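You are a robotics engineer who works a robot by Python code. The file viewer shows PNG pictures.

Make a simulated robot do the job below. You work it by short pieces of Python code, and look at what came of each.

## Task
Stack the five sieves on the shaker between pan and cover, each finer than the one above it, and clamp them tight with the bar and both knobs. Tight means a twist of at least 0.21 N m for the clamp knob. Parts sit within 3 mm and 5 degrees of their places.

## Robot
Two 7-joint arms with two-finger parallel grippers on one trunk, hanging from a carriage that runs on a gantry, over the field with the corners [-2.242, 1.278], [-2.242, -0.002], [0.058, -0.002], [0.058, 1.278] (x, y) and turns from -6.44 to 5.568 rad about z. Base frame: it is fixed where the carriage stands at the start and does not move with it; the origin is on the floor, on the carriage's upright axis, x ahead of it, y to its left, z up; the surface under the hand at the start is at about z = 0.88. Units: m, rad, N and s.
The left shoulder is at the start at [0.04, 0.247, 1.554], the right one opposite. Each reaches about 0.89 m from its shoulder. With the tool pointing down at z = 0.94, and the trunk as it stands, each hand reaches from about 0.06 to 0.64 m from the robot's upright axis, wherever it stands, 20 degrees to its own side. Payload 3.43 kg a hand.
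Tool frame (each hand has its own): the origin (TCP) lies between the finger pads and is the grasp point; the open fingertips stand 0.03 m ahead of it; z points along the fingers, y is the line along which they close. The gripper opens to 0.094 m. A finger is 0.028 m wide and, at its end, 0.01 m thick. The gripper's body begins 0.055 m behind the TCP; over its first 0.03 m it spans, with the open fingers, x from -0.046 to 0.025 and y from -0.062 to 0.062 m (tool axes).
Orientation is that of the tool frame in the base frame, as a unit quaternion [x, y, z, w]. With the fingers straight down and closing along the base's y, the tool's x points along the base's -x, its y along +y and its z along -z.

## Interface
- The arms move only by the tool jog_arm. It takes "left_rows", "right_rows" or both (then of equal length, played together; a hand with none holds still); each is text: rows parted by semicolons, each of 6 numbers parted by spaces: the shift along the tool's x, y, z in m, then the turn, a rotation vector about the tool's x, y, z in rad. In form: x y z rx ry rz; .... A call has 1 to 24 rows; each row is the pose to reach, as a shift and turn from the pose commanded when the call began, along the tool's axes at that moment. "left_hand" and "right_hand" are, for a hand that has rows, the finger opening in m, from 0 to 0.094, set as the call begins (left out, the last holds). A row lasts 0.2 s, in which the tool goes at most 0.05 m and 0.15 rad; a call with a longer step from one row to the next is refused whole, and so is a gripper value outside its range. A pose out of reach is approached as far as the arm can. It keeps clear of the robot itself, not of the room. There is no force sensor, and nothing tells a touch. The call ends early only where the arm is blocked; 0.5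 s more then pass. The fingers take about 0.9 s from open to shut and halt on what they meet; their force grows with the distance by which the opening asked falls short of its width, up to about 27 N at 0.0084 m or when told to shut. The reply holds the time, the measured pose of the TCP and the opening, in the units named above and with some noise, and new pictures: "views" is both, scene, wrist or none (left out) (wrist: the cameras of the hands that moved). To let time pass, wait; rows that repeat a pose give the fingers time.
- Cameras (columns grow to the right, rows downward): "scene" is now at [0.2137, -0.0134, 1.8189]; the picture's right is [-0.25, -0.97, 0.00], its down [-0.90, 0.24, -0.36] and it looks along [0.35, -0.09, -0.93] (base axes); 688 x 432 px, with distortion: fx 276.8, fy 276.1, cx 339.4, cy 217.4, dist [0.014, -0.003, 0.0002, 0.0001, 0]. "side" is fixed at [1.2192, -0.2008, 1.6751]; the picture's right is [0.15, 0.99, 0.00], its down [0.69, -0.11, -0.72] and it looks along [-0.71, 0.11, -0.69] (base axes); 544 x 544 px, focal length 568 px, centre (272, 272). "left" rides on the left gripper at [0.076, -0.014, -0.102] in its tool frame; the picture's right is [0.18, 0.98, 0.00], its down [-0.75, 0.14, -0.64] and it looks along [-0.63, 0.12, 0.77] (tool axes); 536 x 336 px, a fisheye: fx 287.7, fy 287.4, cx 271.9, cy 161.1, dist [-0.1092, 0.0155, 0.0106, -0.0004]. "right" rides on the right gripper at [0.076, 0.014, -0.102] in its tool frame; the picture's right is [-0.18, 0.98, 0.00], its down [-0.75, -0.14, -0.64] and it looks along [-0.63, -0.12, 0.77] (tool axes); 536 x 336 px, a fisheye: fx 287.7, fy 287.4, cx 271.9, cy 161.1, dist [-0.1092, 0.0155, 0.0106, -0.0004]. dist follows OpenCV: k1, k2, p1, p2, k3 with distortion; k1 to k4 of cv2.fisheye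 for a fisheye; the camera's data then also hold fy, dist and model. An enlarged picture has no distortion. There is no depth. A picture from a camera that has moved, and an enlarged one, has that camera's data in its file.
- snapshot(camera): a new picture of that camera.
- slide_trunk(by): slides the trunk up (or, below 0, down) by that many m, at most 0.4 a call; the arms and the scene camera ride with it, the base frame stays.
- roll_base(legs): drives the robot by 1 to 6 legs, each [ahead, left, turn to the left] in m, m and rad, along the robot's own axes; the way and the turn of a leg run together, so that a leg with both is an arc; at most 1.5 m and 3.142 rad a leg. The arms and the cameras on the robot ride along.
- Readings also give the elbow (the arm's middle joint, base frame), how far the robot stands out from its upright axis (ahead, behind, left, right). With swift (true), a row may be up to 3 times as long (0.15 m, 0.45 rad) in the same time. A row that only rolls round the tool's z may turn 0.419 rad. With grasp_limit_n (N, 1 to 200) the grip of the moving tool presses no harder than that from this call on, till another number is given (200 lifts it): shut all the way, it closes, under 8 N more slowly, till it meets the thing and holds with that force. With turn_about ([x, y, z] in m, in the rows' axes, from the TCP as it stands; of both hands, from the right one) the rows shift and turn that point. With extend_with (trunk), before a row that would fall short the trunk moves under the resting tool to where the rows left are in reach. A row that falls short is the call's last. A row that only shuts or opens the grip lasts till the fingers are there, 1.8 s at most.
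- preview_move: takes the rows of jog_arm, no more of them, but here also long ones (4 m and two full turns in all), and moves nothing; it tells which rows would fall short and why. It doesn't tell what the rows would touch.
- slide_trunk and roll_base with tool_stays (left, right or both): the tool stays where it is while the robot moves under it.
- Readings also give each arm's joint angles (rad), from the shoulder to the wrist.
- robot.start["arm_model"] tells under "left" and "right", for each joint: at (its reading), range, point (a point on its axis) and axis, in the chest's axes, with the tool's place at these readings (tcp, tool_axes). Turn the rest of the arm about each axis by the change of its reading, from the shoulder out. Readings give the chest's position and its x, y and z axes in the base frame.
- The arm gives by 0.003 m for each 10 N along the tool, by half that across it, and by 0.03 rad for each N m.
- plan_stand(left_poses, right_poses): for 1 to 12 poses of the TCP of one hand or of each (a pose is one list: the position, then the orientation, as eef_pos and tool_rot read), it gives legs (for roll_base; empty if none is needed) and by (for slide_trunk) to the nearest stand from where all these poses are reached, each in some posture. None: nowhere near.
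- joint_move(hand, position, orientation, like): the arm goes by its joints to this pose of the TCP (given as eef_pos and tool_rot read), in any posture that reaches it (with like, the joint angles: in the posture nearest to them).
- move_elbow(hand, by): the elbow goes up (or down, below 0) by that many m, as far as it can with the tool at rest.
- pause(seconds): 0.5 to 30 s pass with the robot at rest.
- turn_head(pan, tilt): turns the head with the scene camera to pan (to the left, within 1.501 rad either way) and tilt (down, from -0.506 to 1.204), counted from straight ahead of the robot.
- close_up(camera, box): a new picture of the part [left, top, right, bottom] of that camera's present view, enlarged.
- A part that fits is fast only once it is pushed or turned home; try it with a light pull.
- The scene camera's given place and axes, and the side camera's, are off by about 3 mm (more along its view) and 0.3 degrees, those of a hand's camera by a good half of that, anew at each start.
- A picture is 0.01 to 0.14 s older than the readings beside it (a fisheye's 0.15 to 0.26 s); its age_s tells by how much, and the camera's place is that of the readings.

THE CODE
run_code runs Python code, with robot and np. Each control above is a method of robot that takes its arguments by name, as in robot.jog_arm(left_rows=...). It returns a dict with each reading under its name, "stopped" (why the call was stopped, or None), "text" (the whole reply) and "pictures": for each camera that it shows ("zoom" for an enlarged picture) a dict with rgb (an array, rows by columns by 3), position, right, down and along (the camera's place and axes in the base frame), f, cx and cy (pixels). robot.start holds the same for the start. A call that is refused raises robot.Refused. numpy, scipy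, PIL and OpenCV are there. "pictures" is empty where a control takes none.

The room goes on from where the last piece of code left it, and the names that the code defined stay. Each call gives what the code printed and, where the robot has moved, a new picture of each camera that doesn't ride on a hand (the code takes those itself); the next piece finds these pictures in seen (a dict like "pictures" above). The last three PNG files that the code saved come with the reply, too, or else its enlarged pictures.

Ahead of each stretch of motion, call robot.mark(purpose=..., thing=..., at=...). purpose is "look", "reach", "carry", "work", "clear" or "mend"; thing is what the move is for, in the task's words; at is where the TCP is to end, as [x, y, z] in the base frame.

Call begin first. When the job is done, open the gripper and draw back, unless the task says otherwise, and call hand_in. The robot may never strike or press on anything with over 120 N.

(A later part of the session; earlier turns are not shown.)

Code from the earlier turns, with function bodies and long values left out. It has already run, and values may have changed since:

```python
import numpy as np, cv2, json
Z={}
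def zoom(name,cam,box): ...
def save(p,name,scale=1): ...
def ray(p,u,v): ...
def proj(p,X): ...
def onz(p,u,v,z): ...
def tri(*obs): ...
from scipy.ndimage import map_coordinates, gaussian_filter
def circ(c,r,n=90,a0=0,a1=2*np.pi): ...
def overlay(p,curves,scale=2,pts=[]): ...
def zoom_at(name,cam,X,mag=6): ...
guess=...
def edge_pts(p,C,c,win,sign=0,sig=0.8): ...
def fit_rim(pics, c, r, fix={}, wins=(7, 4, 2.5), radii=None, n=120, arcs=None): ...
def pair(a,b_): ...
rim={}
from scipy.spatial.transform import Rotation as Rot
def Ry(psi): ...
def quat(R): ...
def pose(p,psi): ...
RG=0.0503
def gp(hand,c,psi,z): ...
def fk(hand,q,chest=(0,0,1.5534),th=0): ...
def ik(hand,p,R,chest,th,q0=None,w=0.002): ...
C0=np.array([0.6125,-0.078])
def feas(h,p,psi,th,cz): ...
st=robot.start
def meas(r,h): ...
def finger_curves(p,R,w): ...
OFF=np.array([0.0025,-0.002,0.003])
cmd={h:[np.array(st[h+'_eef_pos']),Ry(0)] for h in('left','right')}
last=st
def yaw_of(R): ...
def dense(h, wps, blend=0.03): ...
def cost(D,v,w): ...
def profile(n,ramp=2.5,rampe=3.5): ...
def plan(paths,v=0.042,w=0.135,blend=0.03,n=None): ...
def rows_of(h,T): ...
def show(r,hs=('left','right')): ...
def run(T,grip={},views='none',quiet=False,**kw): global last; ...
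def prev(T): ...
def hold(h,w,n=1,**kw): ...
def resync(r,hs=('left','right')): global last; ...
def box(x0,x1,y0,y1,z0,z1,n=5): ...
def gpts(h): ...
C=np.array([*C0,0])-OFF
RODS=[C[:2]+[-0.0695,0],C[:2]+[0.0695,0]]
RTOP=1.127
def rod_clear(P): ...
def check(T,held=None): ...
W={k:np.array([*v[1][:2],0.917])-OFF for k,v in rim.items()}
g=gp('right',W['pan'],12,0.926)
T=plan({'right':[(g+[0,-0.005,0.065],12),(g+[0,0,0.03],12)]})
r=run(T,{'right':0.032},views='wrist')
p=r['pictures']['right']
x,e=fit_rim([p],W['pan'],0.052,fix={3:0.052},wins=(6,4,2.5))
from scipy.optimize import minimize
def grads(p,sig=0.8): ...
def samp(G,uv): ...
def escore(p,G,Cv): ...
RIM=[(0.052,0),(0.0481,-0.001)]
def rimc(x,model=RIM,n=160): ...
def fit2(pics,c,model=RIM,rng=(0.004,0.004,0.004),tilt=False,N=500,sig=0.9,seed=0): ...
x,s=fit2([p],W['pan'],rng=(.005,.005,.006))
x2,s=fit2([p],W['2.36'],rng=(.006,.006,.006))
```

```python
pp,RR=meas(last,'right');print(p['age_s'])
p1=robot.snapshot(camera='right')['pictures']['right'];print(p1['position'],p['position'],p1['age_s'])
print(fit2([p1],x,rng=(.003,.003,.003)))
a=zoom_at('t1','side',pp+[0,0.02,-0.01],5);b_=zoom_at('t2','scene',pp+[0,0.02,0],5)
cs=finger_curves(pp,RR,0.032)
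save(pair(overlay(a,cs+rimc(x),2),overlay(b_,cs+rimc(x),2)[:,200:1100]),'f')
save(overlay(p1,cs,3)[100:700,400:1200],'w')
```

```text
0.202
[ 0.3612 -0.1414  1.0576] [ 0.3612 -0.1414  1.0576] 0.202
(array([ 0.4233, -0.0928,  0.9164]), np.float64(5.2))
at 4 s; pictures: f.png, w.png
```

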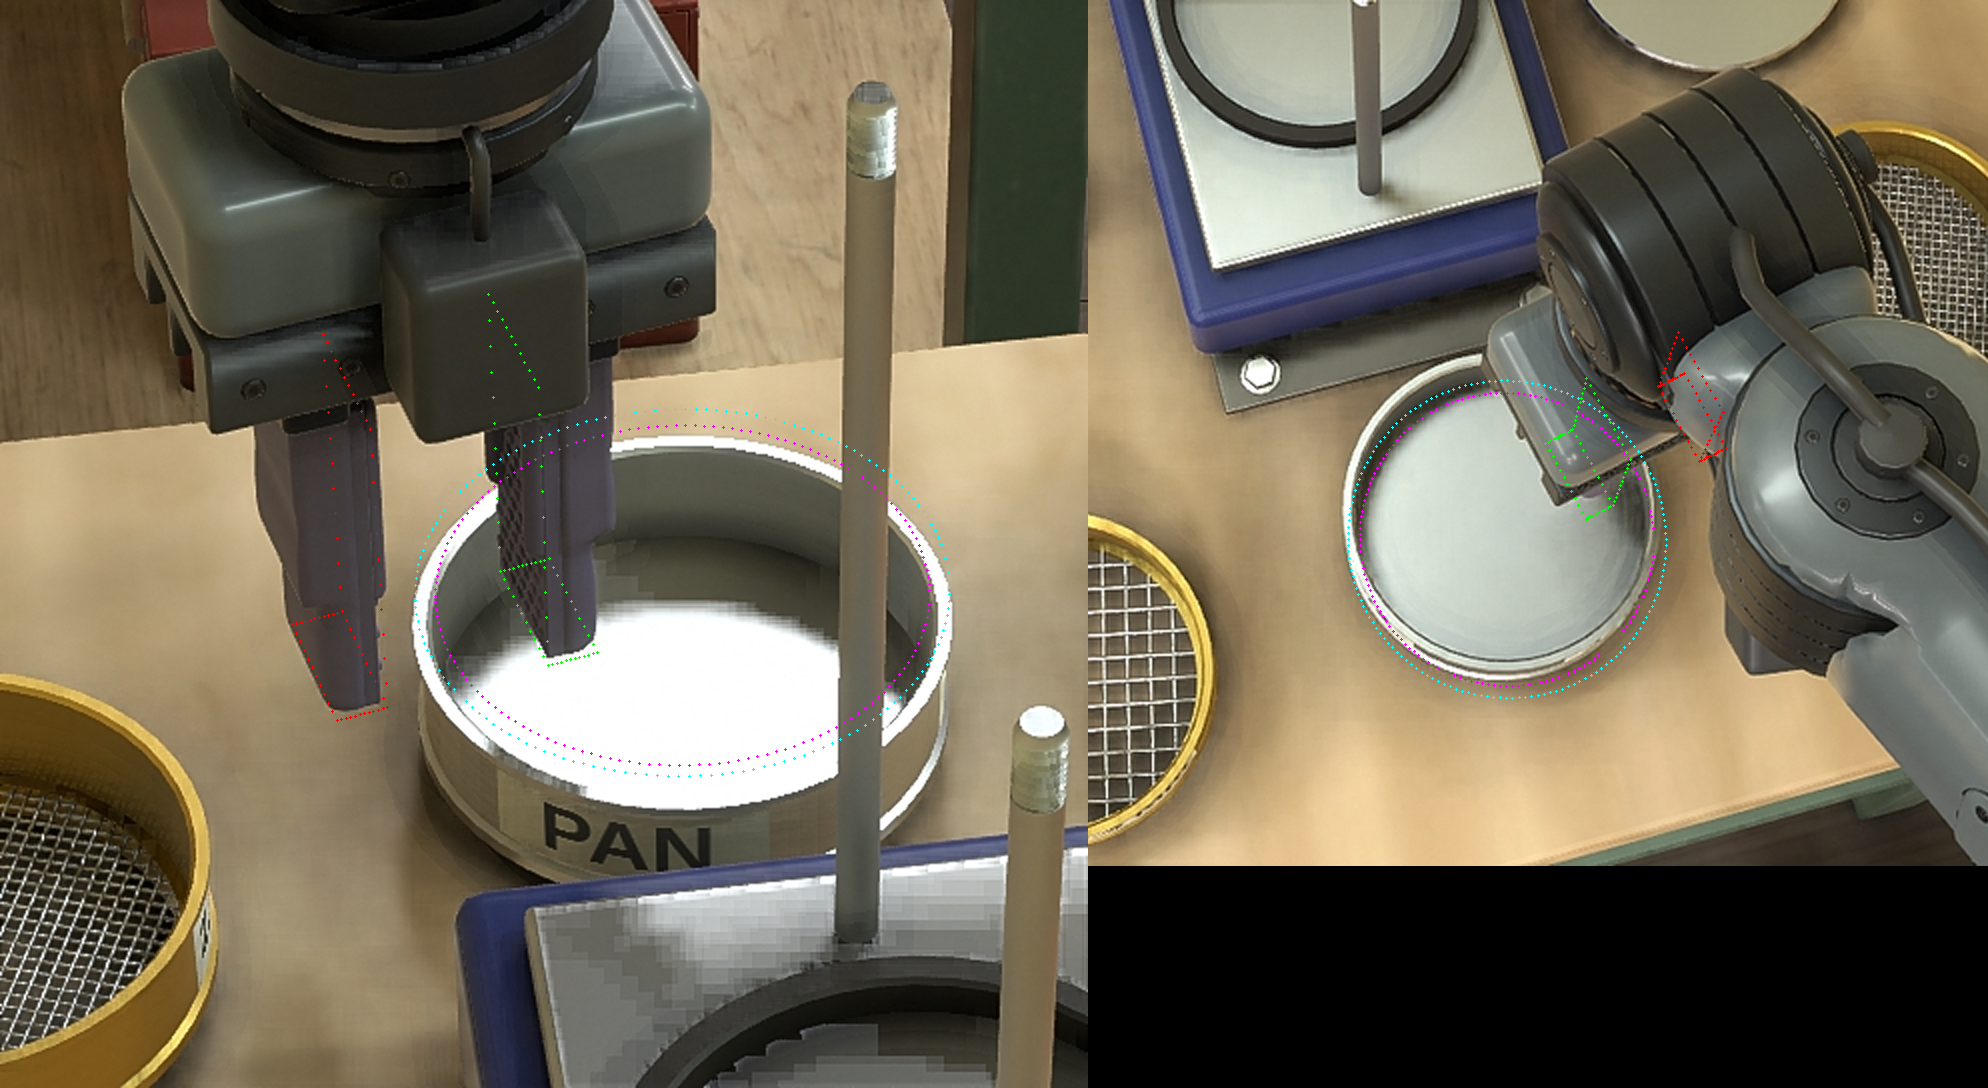

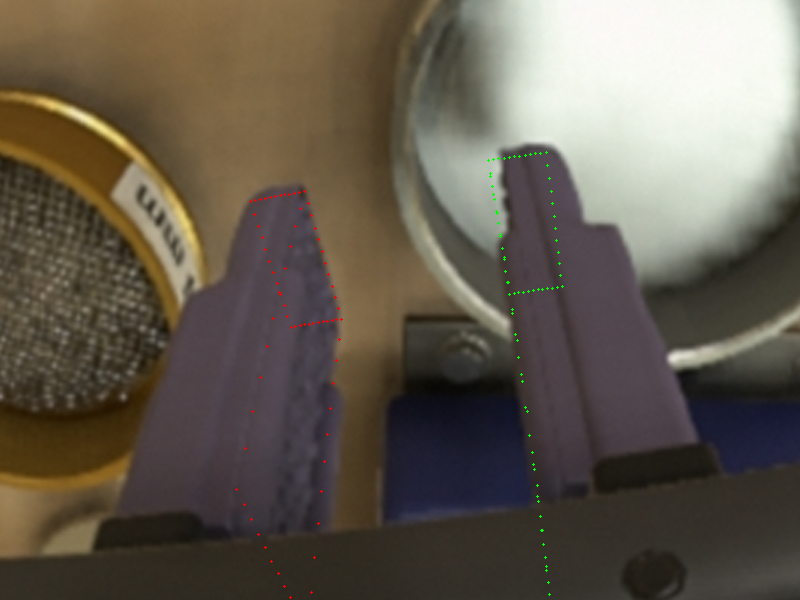

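```python
OBS=[]  # (object, camera, picture)
for k in guess: OBS+=[(k,'side',Z['S'+k]),(k,'scene',Z['C'+k])]
OBS+=[('pan','right',p),('2.36','right',p)]
g=gp('right',[0.429,-0.0925],12,0.9265)
run(plan({'right':[(g,12)]},v=0.018),quiet=True)
r=hold('right',0.0,views='wrist')
p=r['pictures']['right'];pp,RR=meas(r,'right')
a=zoom_at('t1','side',W['pan'],5);b_=zoom_at('t2','scene',W['pan'],6)
x,s=fit2([a,b_],rim['pan'][0]);print(x,s,rim['pan'][0])
xh,s=fit2([p],[0.4235,-0.093,0.9164]);print(xh,s)
save(overlay(p,rimc(xh),3),'w')
save(pair(overlay(a,rimc(x),2),overlay(b_,rimc(x),2)[:,300:1100]),'f')
```

```text
right [ 0.4397 -0.1409  0.9278] yaw 12.1 z [ 0.0022 -0.0018 -1.    ] err [0.242  0.8008 1.3   ] w 0.0047 elbow [0.1032, -0.2367, 1.213] q [-0.058, 0.005, -0.298, 1.443, 0.079, -1.384, 0.01]
t 6.1 chest [0.0525, 0.0006, 1.554] [0.0526, -0.0001, 0.002] stopped None
[ 0.4342 -0.0925  0.9169] 4.26 [ 0.4323 -0.0941  0.9172]
[ 0.4236 -0.0933  0.9147] 5.33
at 6 s; pictures: scene, side, w.png, f.png
```

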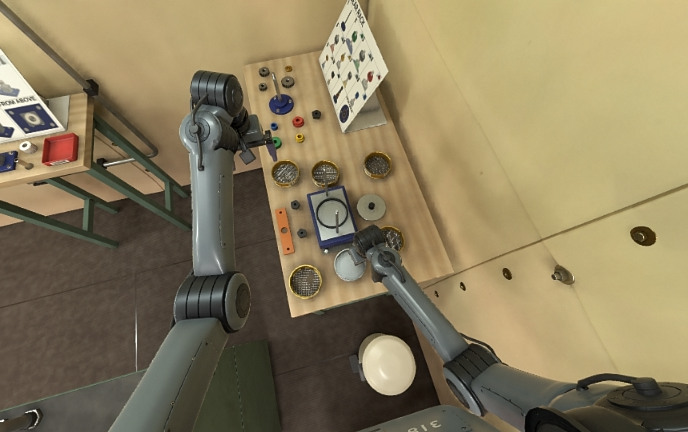

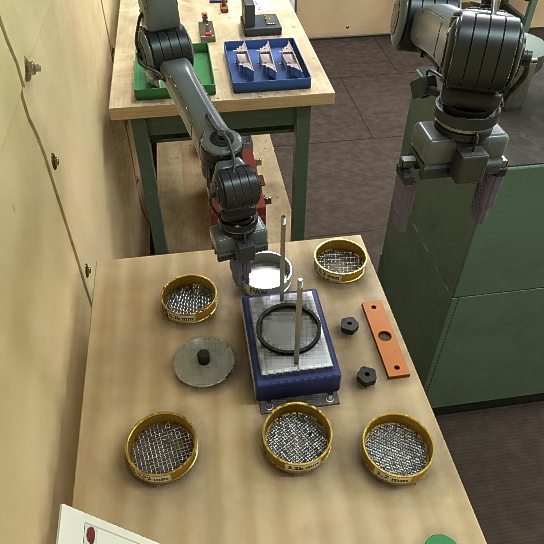

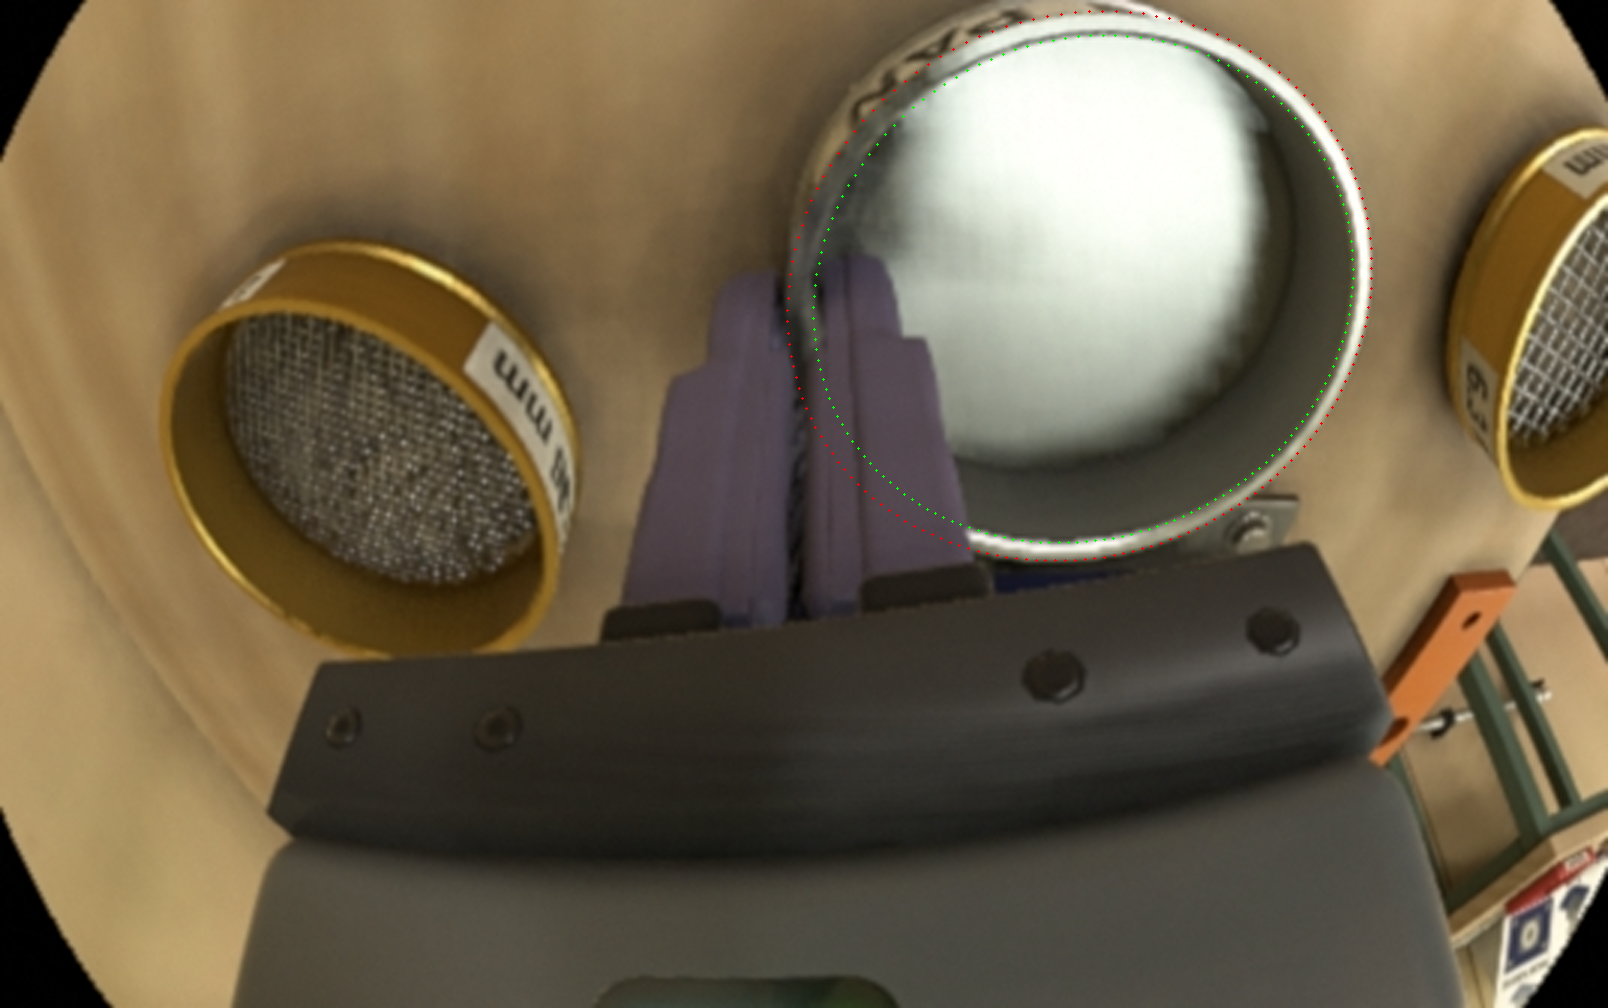

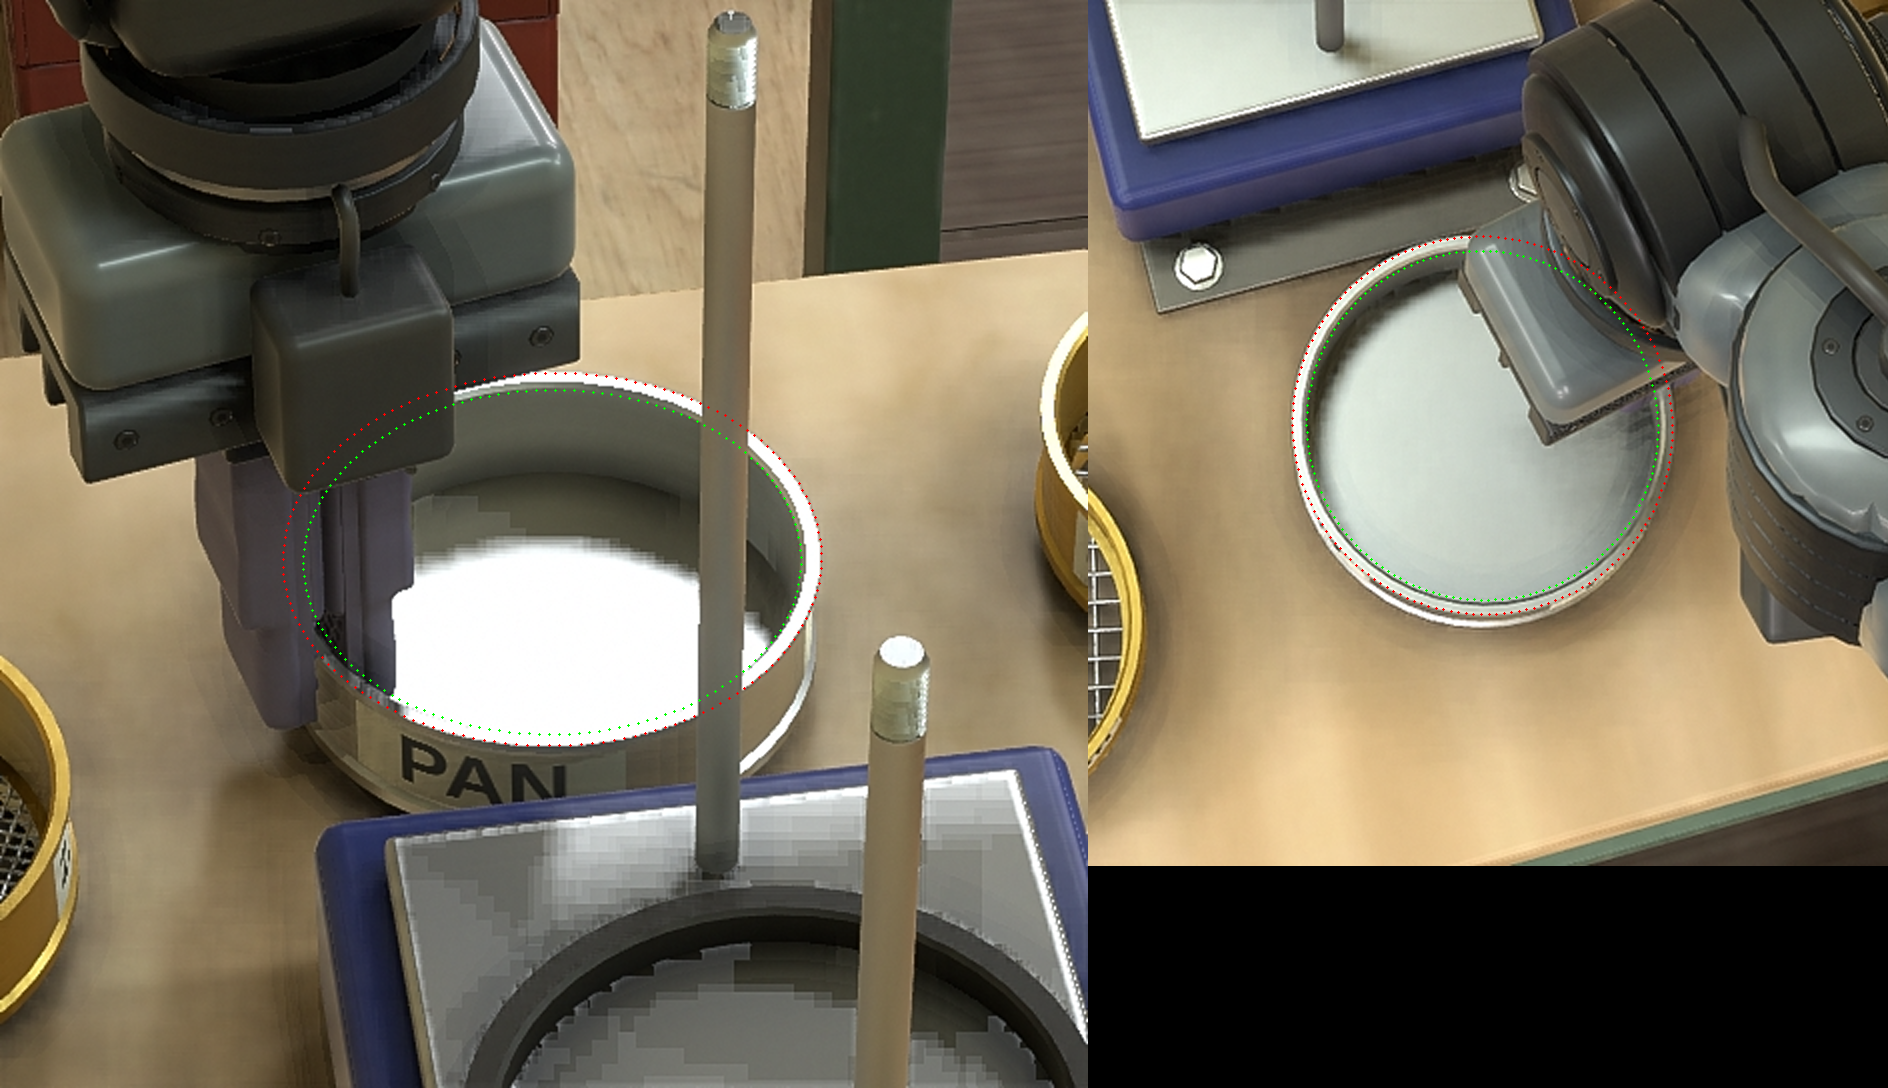

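```python
OBS_pan_grasp=(a,b_,p,x.copy(),xh.copy(),pp,RR)
def G(h,x,y,z,psi,b=None):
    w=(gp(h,[x,y],psi,z),psi)
    return w if b is None else w+(b,)
zc=1.006
T=plan({'right':[G('right',0.429,-0.0925,0.985,12,0.04),G('right',0.49,-0.168,zc+.003,12,0.05),G('right',0.6073,-0.168,zc+.003,12,0.055),G('right',0.6073,-0.078,zc,12)]},v=0.035)
check(T,'right');prev(T)
robot.mark(purpose='carry',thing='pan',at=[float(v) for v in gp('right',[0.6073,-0.078],12,0.987)])
r=run(T,views='wrist')
p=r['pictures']['right'];pp,RR=meas(r,'right')
est=[0.6125,-0.078,0.9169+0.0795]
a=zoom_at('t1','side',[.6125,-.078,.975],5);b_=zoom_at('t2','scene',[.6125,-.078,.975],6)
x,s=fit2([a,b_],est);print(x,s)
xt,s=fit2([a,b_],x,tilt=True,rng=(.002,.002,.002));print(xt,s)
xh,s=fit2([p],np.array(est)+[-.0106,0,-.002]);print(xh,s, RR.T@(xh-pp), OBS_pan_grasp[6].T@(OBS_pan_grasp[4]-OBS_pan_grasp[5]))
save(overlay(p,rimc(xh),3),'w')
save(pair(overlay(a,rimc(x),2),overlay(b_,rimc(x),2)[:,300:1100]),'f')
```

```text
right gripper-rod 0.026 sieve-rod 0.011
{'right': 13} every row is in reach
right [ 0.617  -0.1272  1.0054] yaw 12.1 z [ 0.0024 -0.0038 -1.    ] err [-0.758   0.0008 -0.6   ] w 0.0043 elbow [0.2703, -0.2038, 1.2652] q [0.461, -0.105, -0.206, 0.99, 0.065, -1.457, -0.044]
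t 9.1 chest [0.0525, 0.0006, 1.554] [0.0526, -0.0001, 0.002] stopped None
[ 0.6114 -0.0781  0.9944] 3.22
[ 0.6122 -0.0783  0.993   0.0234 -0.036 ] 3.59
[ 0.6026 -0.0787  0.9922] 4.61 [0.004  0.0505 0.0129] [0.0059 0.0499 0.013 ]
at 9 s; pictures: scene, side, w.png, f.png
```

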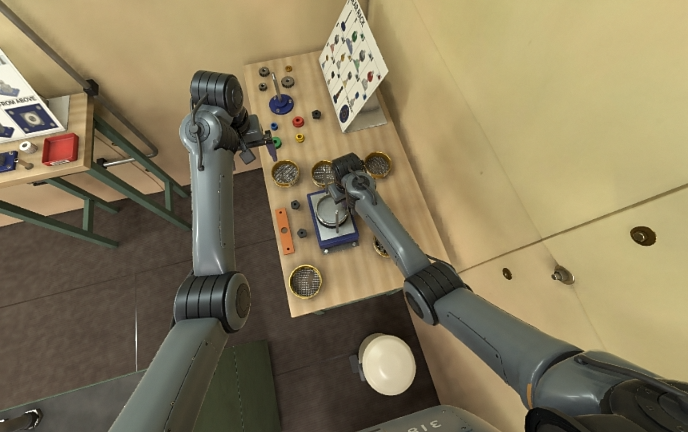

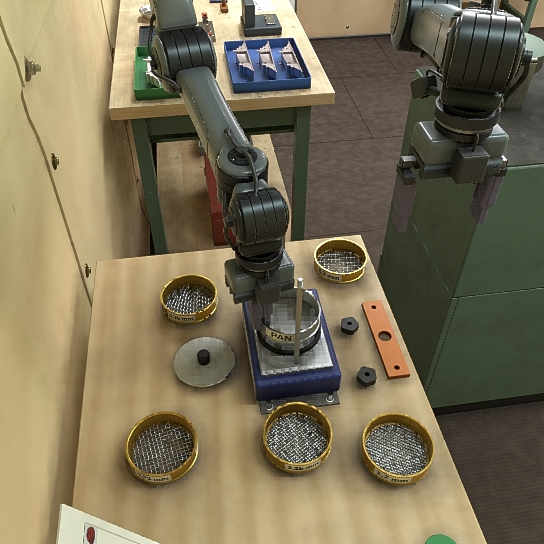

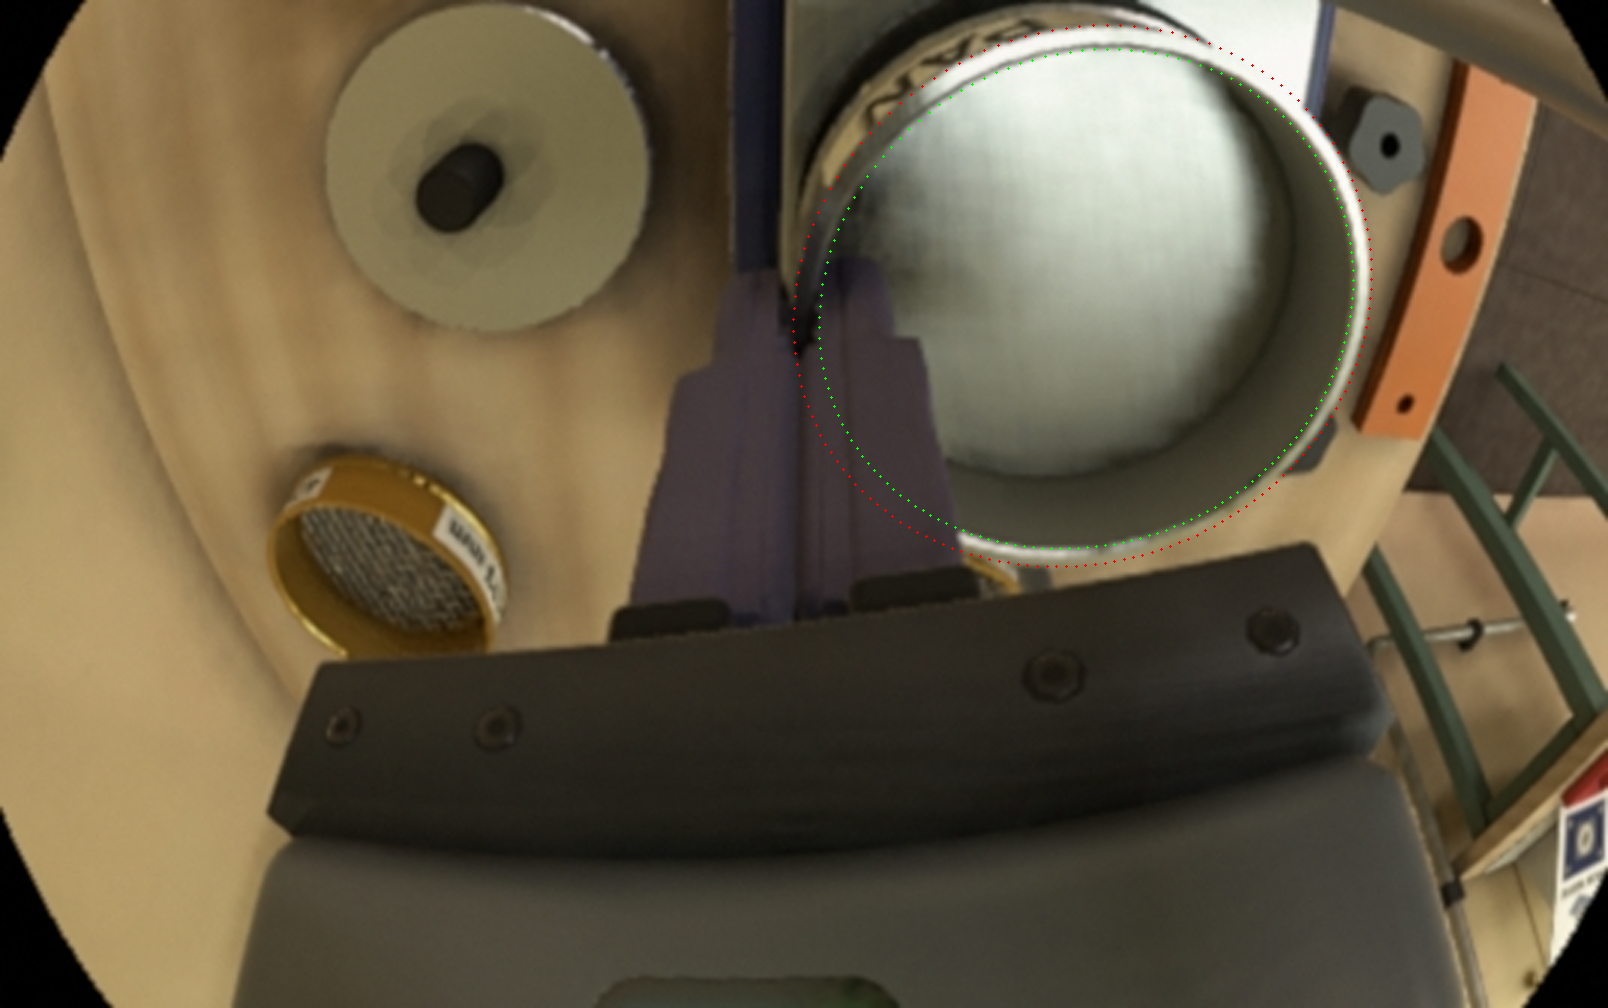

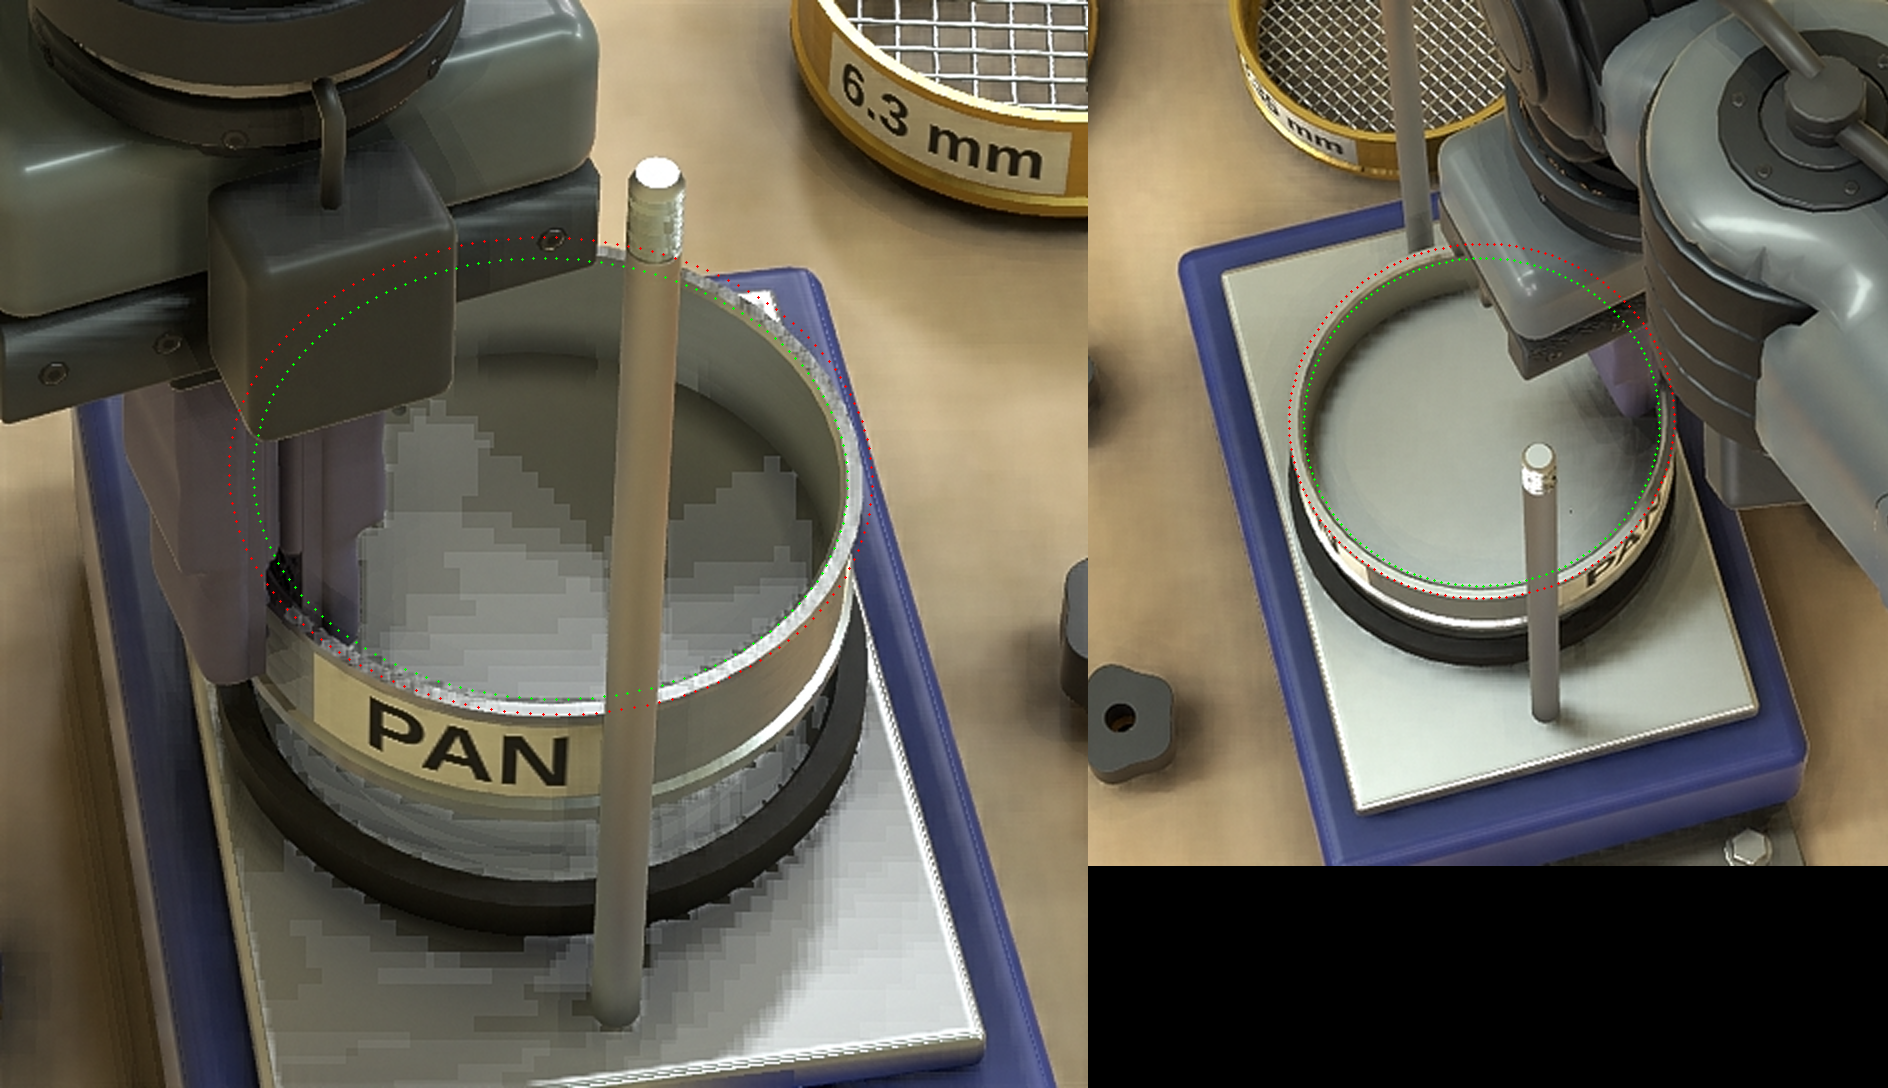

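```python
def fitmodel(pics_cs,model0,free,sig=0.9):
    Gs=[grads(p_,sig) for p_,c in pics_cs]
    def f(y):
        m=np.array(model0,float)
        for (i,j),v in zip(free,y): m[i,j]+=v*1e-3
        return -sum(escore(p_,G_,Cv) for (p_,c),G_ in zip(pics_cs,Gs) for Cv in rimc(c,m))
    y=np.zeros(len(free));y=minimize(f,y,method='Nelder-Mead',options=dict(initial_simplex=np.vstack([y,0.3*np.eye(len(y))]))).x
    m=np.array(model0,float)
    for (i,j),v in zip(free,y): m[i,j]+=v*1e-3
    return m
# profile map from side views
ks=['1.7','2.36','3.35','4.75','6.3']
cs_={k:fit2([Z['S'+k]],rim[k][0],model=[(0.052,0)],rng=(.002,.002,0),N=100)[0] for k in ks}
Gs={k:grads(Z['S'+k],0.8) for k in ks}
rr=np.arange(0.044,0.0551,0.00025);zz=np.arange(0.003,-0.038,-0.00025)
M=np.array([[sum(escore(Z['S'+k],Gs[k],circ(cs_[k]+[0,0,z_],r_,60,-1.7,1.5)) for k in ks) for r_ in rr] for z_ in zz])
from scipy.ndimage import maximum_filter
pk=np.argwhere((M==maximum_filter(M,5)));pk=sorted(pk,key=lambda t:-M[tuple(t)])[:12]
for i,j in pk: print('r %.4f dz %.4f s %.1f'%(rr[j],zz[i],M[i,j]/5))
print(fit2([OBS_pan_grasp[2]],OBS_pan_grasp[4],tilt=True,rng=(.002,.002,.002)))
xht,s=fit2([p],xh,tilt=True,rng=(.002,.002,.002));print(xht,s)
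print(fit2(list(OBS_pan_grasp[:2]),OBS_pan_grasp[3],tilt=True,rng=(.002,.002,.002)))
RING=[(0.0545,0),(0.049,0),(0.0545,-0.007)]
print('ring start',fit2([Z['Sring'],Z['Cring']],[.6125,-.078,.95],model=RING))
xr,s=fit2([a,b_],[.6125,-.078,.95],model=RING);print('ring now',xr,s)
save(pair(overlay(a,rimc(xt)+rimc(xr,RING),2),overlay(b_,rimc(xt)+rimc(xr,RING),2)[:,300:1100]),'f')
save(overlay(p,rimc(xht),3),'w')
```

```text
r 0.0495 dz -0.0000 s 7.0
r 0.0520 dz -0.0000 s 7.0
r 0.0520 dz -0.0228 s 5.3
r 0.0508 dz -0.0213 s 5.3
r 0.0515 dz -0.0265 s 4.8
r 0.0470 dz -0.0053 s 4.3
r 0.0510 dz -0.0038 s 4.2
r 0.0493 dz -0.0055 s 4.0
r 0.0480 dz -0.0270 s 3.7
r 0.0440 dz -0.0105 s 3.7
r 0.0483 dz -0.0303 s 3.6
r 0.0480 dz -0.0338 s 3.6
(array([ 0.4238, -0.0939,  0.9151,  0.0118,  0.0176]), np.float64(5.4))
[ 0.6026 -0.0791  0.9926  0.0007  0.0108] 4.63
(array([ 0.4342, -0.0919,  0.9168,  0.04  , -0.0034]), np.float64(4.23))
ring start (array([ 0.612 , -0.0787,  0.9502]), np.float64(3.93))
ring now [ 0.6123 -0.0788  0.9505] 2.89
at 9 s; pictures: f.png, w.png
```

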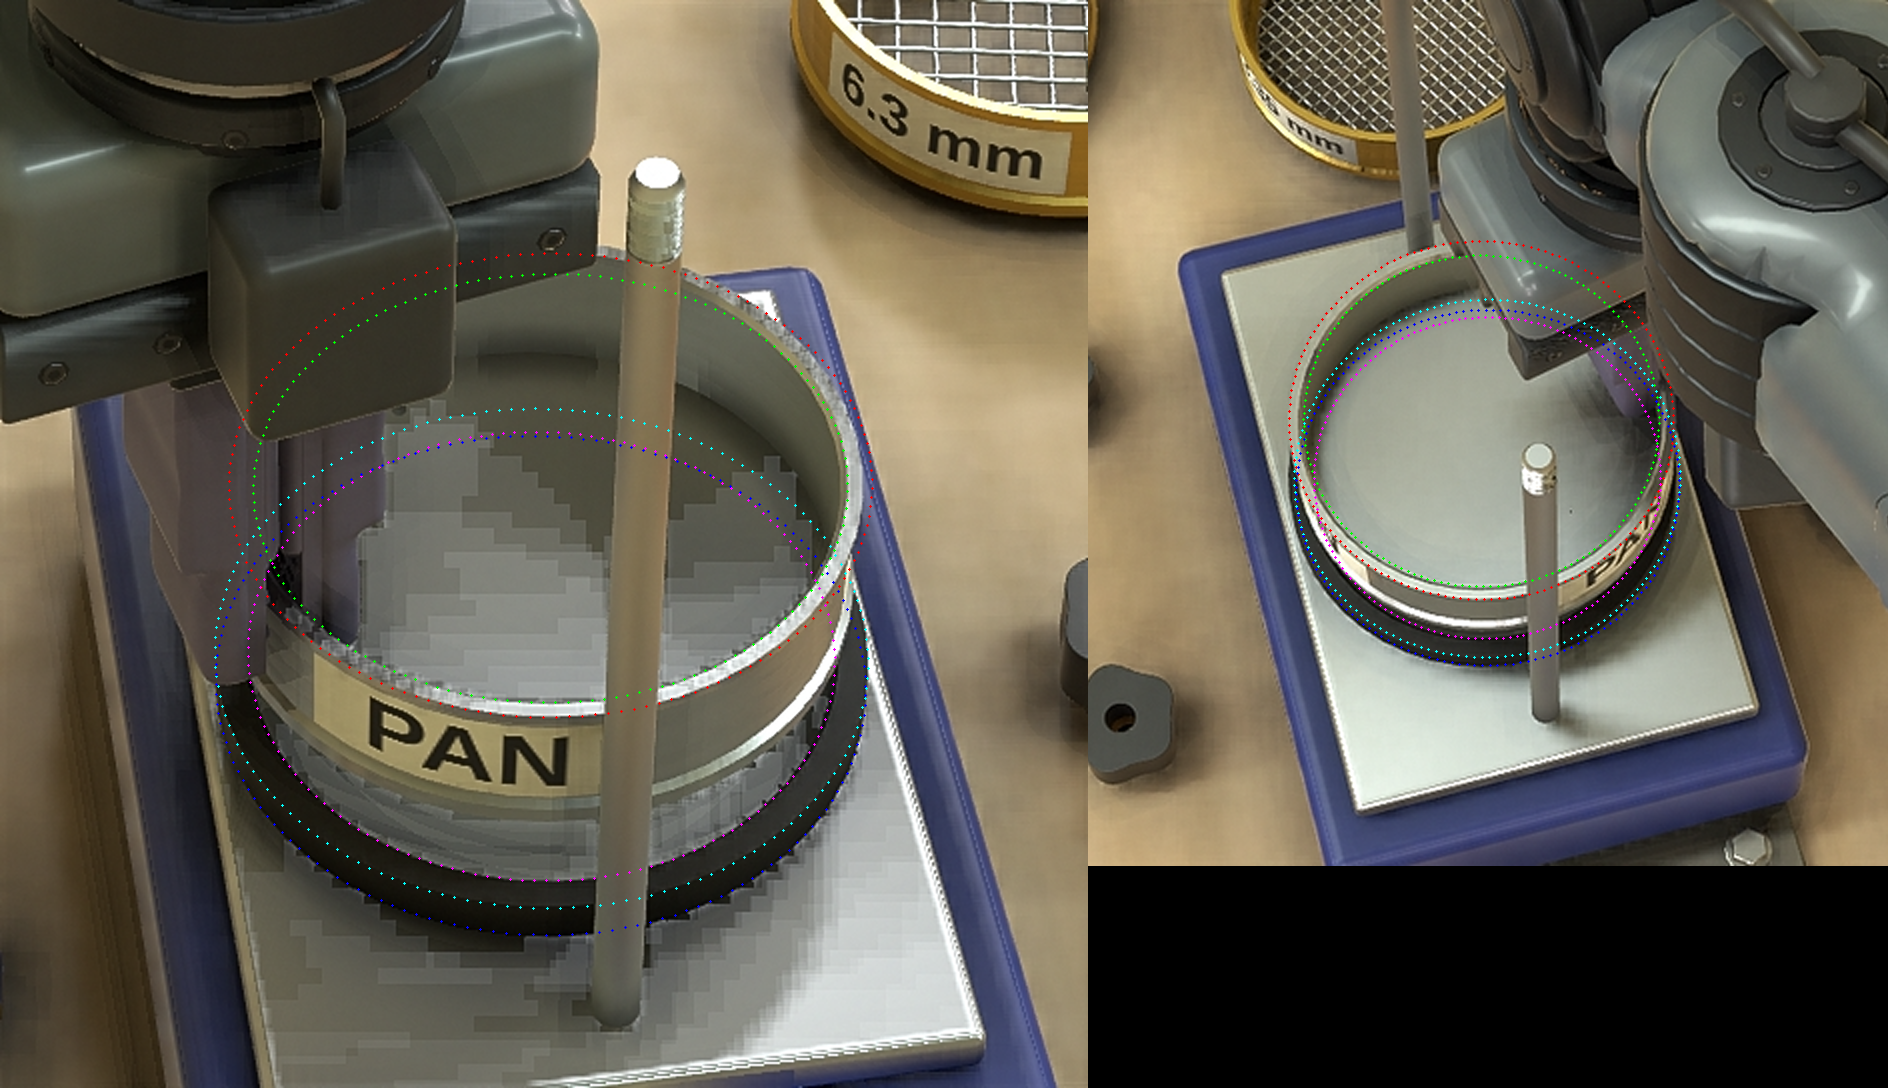

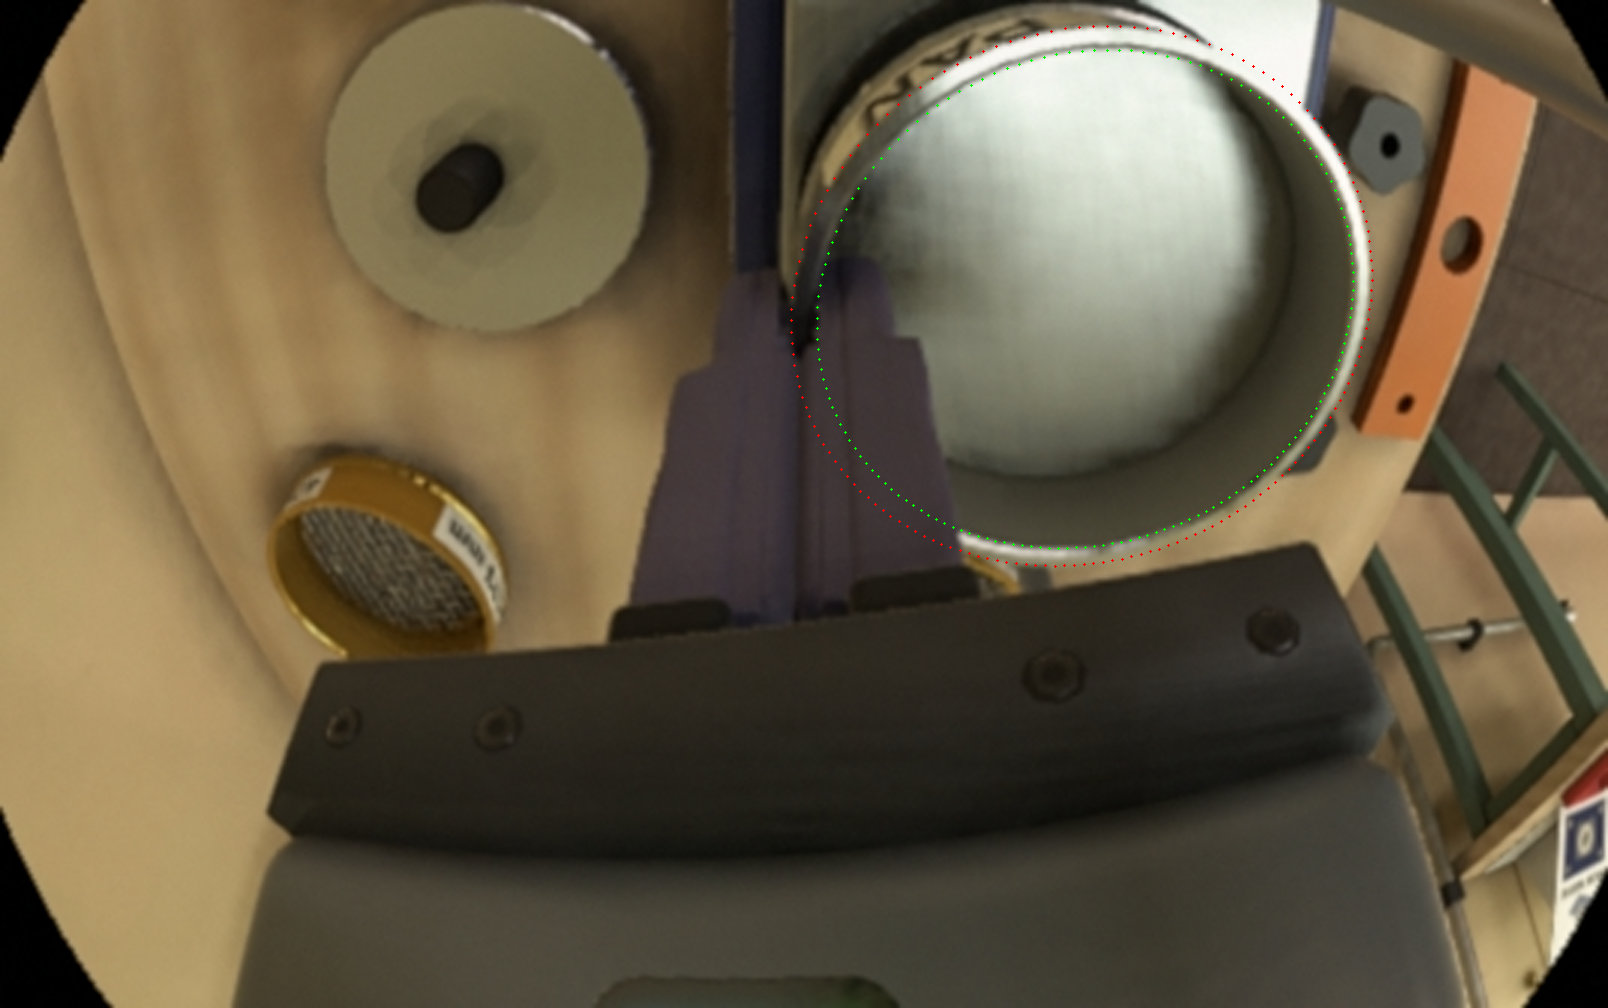

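```python
SV=[(0.052,0,0),(0.0495,0,0),(0.052,-0.0228,1),(0.0517,-0.0263,1)]
def rimc(x,model=SV,n=160,p=None):
    out=[]
    for m in model:
        r_,dz=m[:2]
        if len(m)>2 and m[2] and p is not None:
            d=np.array(p['position'])-x[:3];a0=np.arctan2(d[1],d[0]);hw=np.arccos(min(1,r_/np.hypot(d[0],d[1])))*0.95+0.02
            Cv=circ([0,0,dz],r_,n//2,a0-hw,a0+hw)
        else: Cv=circ([0,0,dz],r_,n)
        if len(x)>3: Cv=Cv@Rot.from_rotvec([x[3],x[4],0]).as_matrix().T
        out.append(Cv+x[:3])
    return out
def fit2(pics,c,model=SV,rng=(0.004,0.004,0.004),tilt=False,N=400,sig=0.9,seed=0):
    rs=np.random.RandomState(seed);c=np.array(c,float);rng=np.array(rng,float)
    if tilt: c=np.r_[c,0,0][:5];rng=np.r_[rng,0.02,0.02]
    fr=rng>0;sc=np.array([1,1,1,20,20][:len(c)])*1e-3
    def mk(s):
        Gs=[grads(p,s) for p in pics]
        def f(y):
            x=c.copy();x[fr]+=y*sc[fr]
            return -sum(escore(p,G,Cv)*len(Cv)/160 for p,G in zip(pics,Gs) for Cv in rimc(x,model,p=p))
        return f
    f1=mk(sig*1.6);f2=mk(sig)
    Y=rs.uniform(-1,1,(N,fr.sum()))*(rng/sc)[fr];Y[0]=0;s=np.array([f1(y) for y in Y])
    best=[]
    for y in Y[np.argsort(s)[:6]]:
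        sim=lambda y,d:np.vstack([y,y+d*np.eye(len(y))])
        y=minimize(f1,y,method='Nelder-Mead',options=dict(xatol=.05,fatol=.005,initial_simplex=sim(y,.7))).x
        m=minimize(f2,y,method='Nelder-Mead',options=dict(xatol=.02,fatol=.002,initial_simplex=sim(y,.3)));best.append((m.fun,m.x))
    fb,y=min(best,key=lambda a:a[0]);x=c.copy();x[fr]+=y*sc[fr]
    return x,round(float(-fb/len(pics)),2)
x,s=fit2([a,b_],x,rng=(.002,.002,.002));print(x,s)
xt,s=fit2([a,b_],x,rng=(.002,.002,.002),tilt=True);print(xt,s)
print('side only',fit2([a],x,rng=(.002,.002,0)),fit2([a],xr,model=RING,rng=(.002,.002,0)))
print('scene only',fit2([b_],x,rng=(.002,.002,0)),fit2([b_],xr,model=RING,rng=(.002,.002,0)))
print('grasp',fit2(list(OBS_pan_grasp[:2]),OBS_pan_grasp[3],rng=(.002,.002,.002)))
save(pair(overlay(a,rimc(x,p=a),2),overlay(b_,rimc(x,p=b_),2)[:,300:1100]),'f')
```

```text
[ 0.6106 -0.0783  0.9963] 12.59
[ 0.611  -0.0784  0.9945  0.0141  0.0143] 12.87
side only (array([ 0.6132, -0.0801,  0.9963]), 11.89) (array([ 0.6123, -0.0788,  0.9505]), 8.78)
scene only (array([ 0.6106, -0.0782,  0.9963]), 17.11) (array([ 0.6128, -0.0774,  0.9505]), 11.02)
grasp (array([ 0.4341, -0.0928,  0.9167]), 16.08)
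at 9 s; pictures: f.png
```

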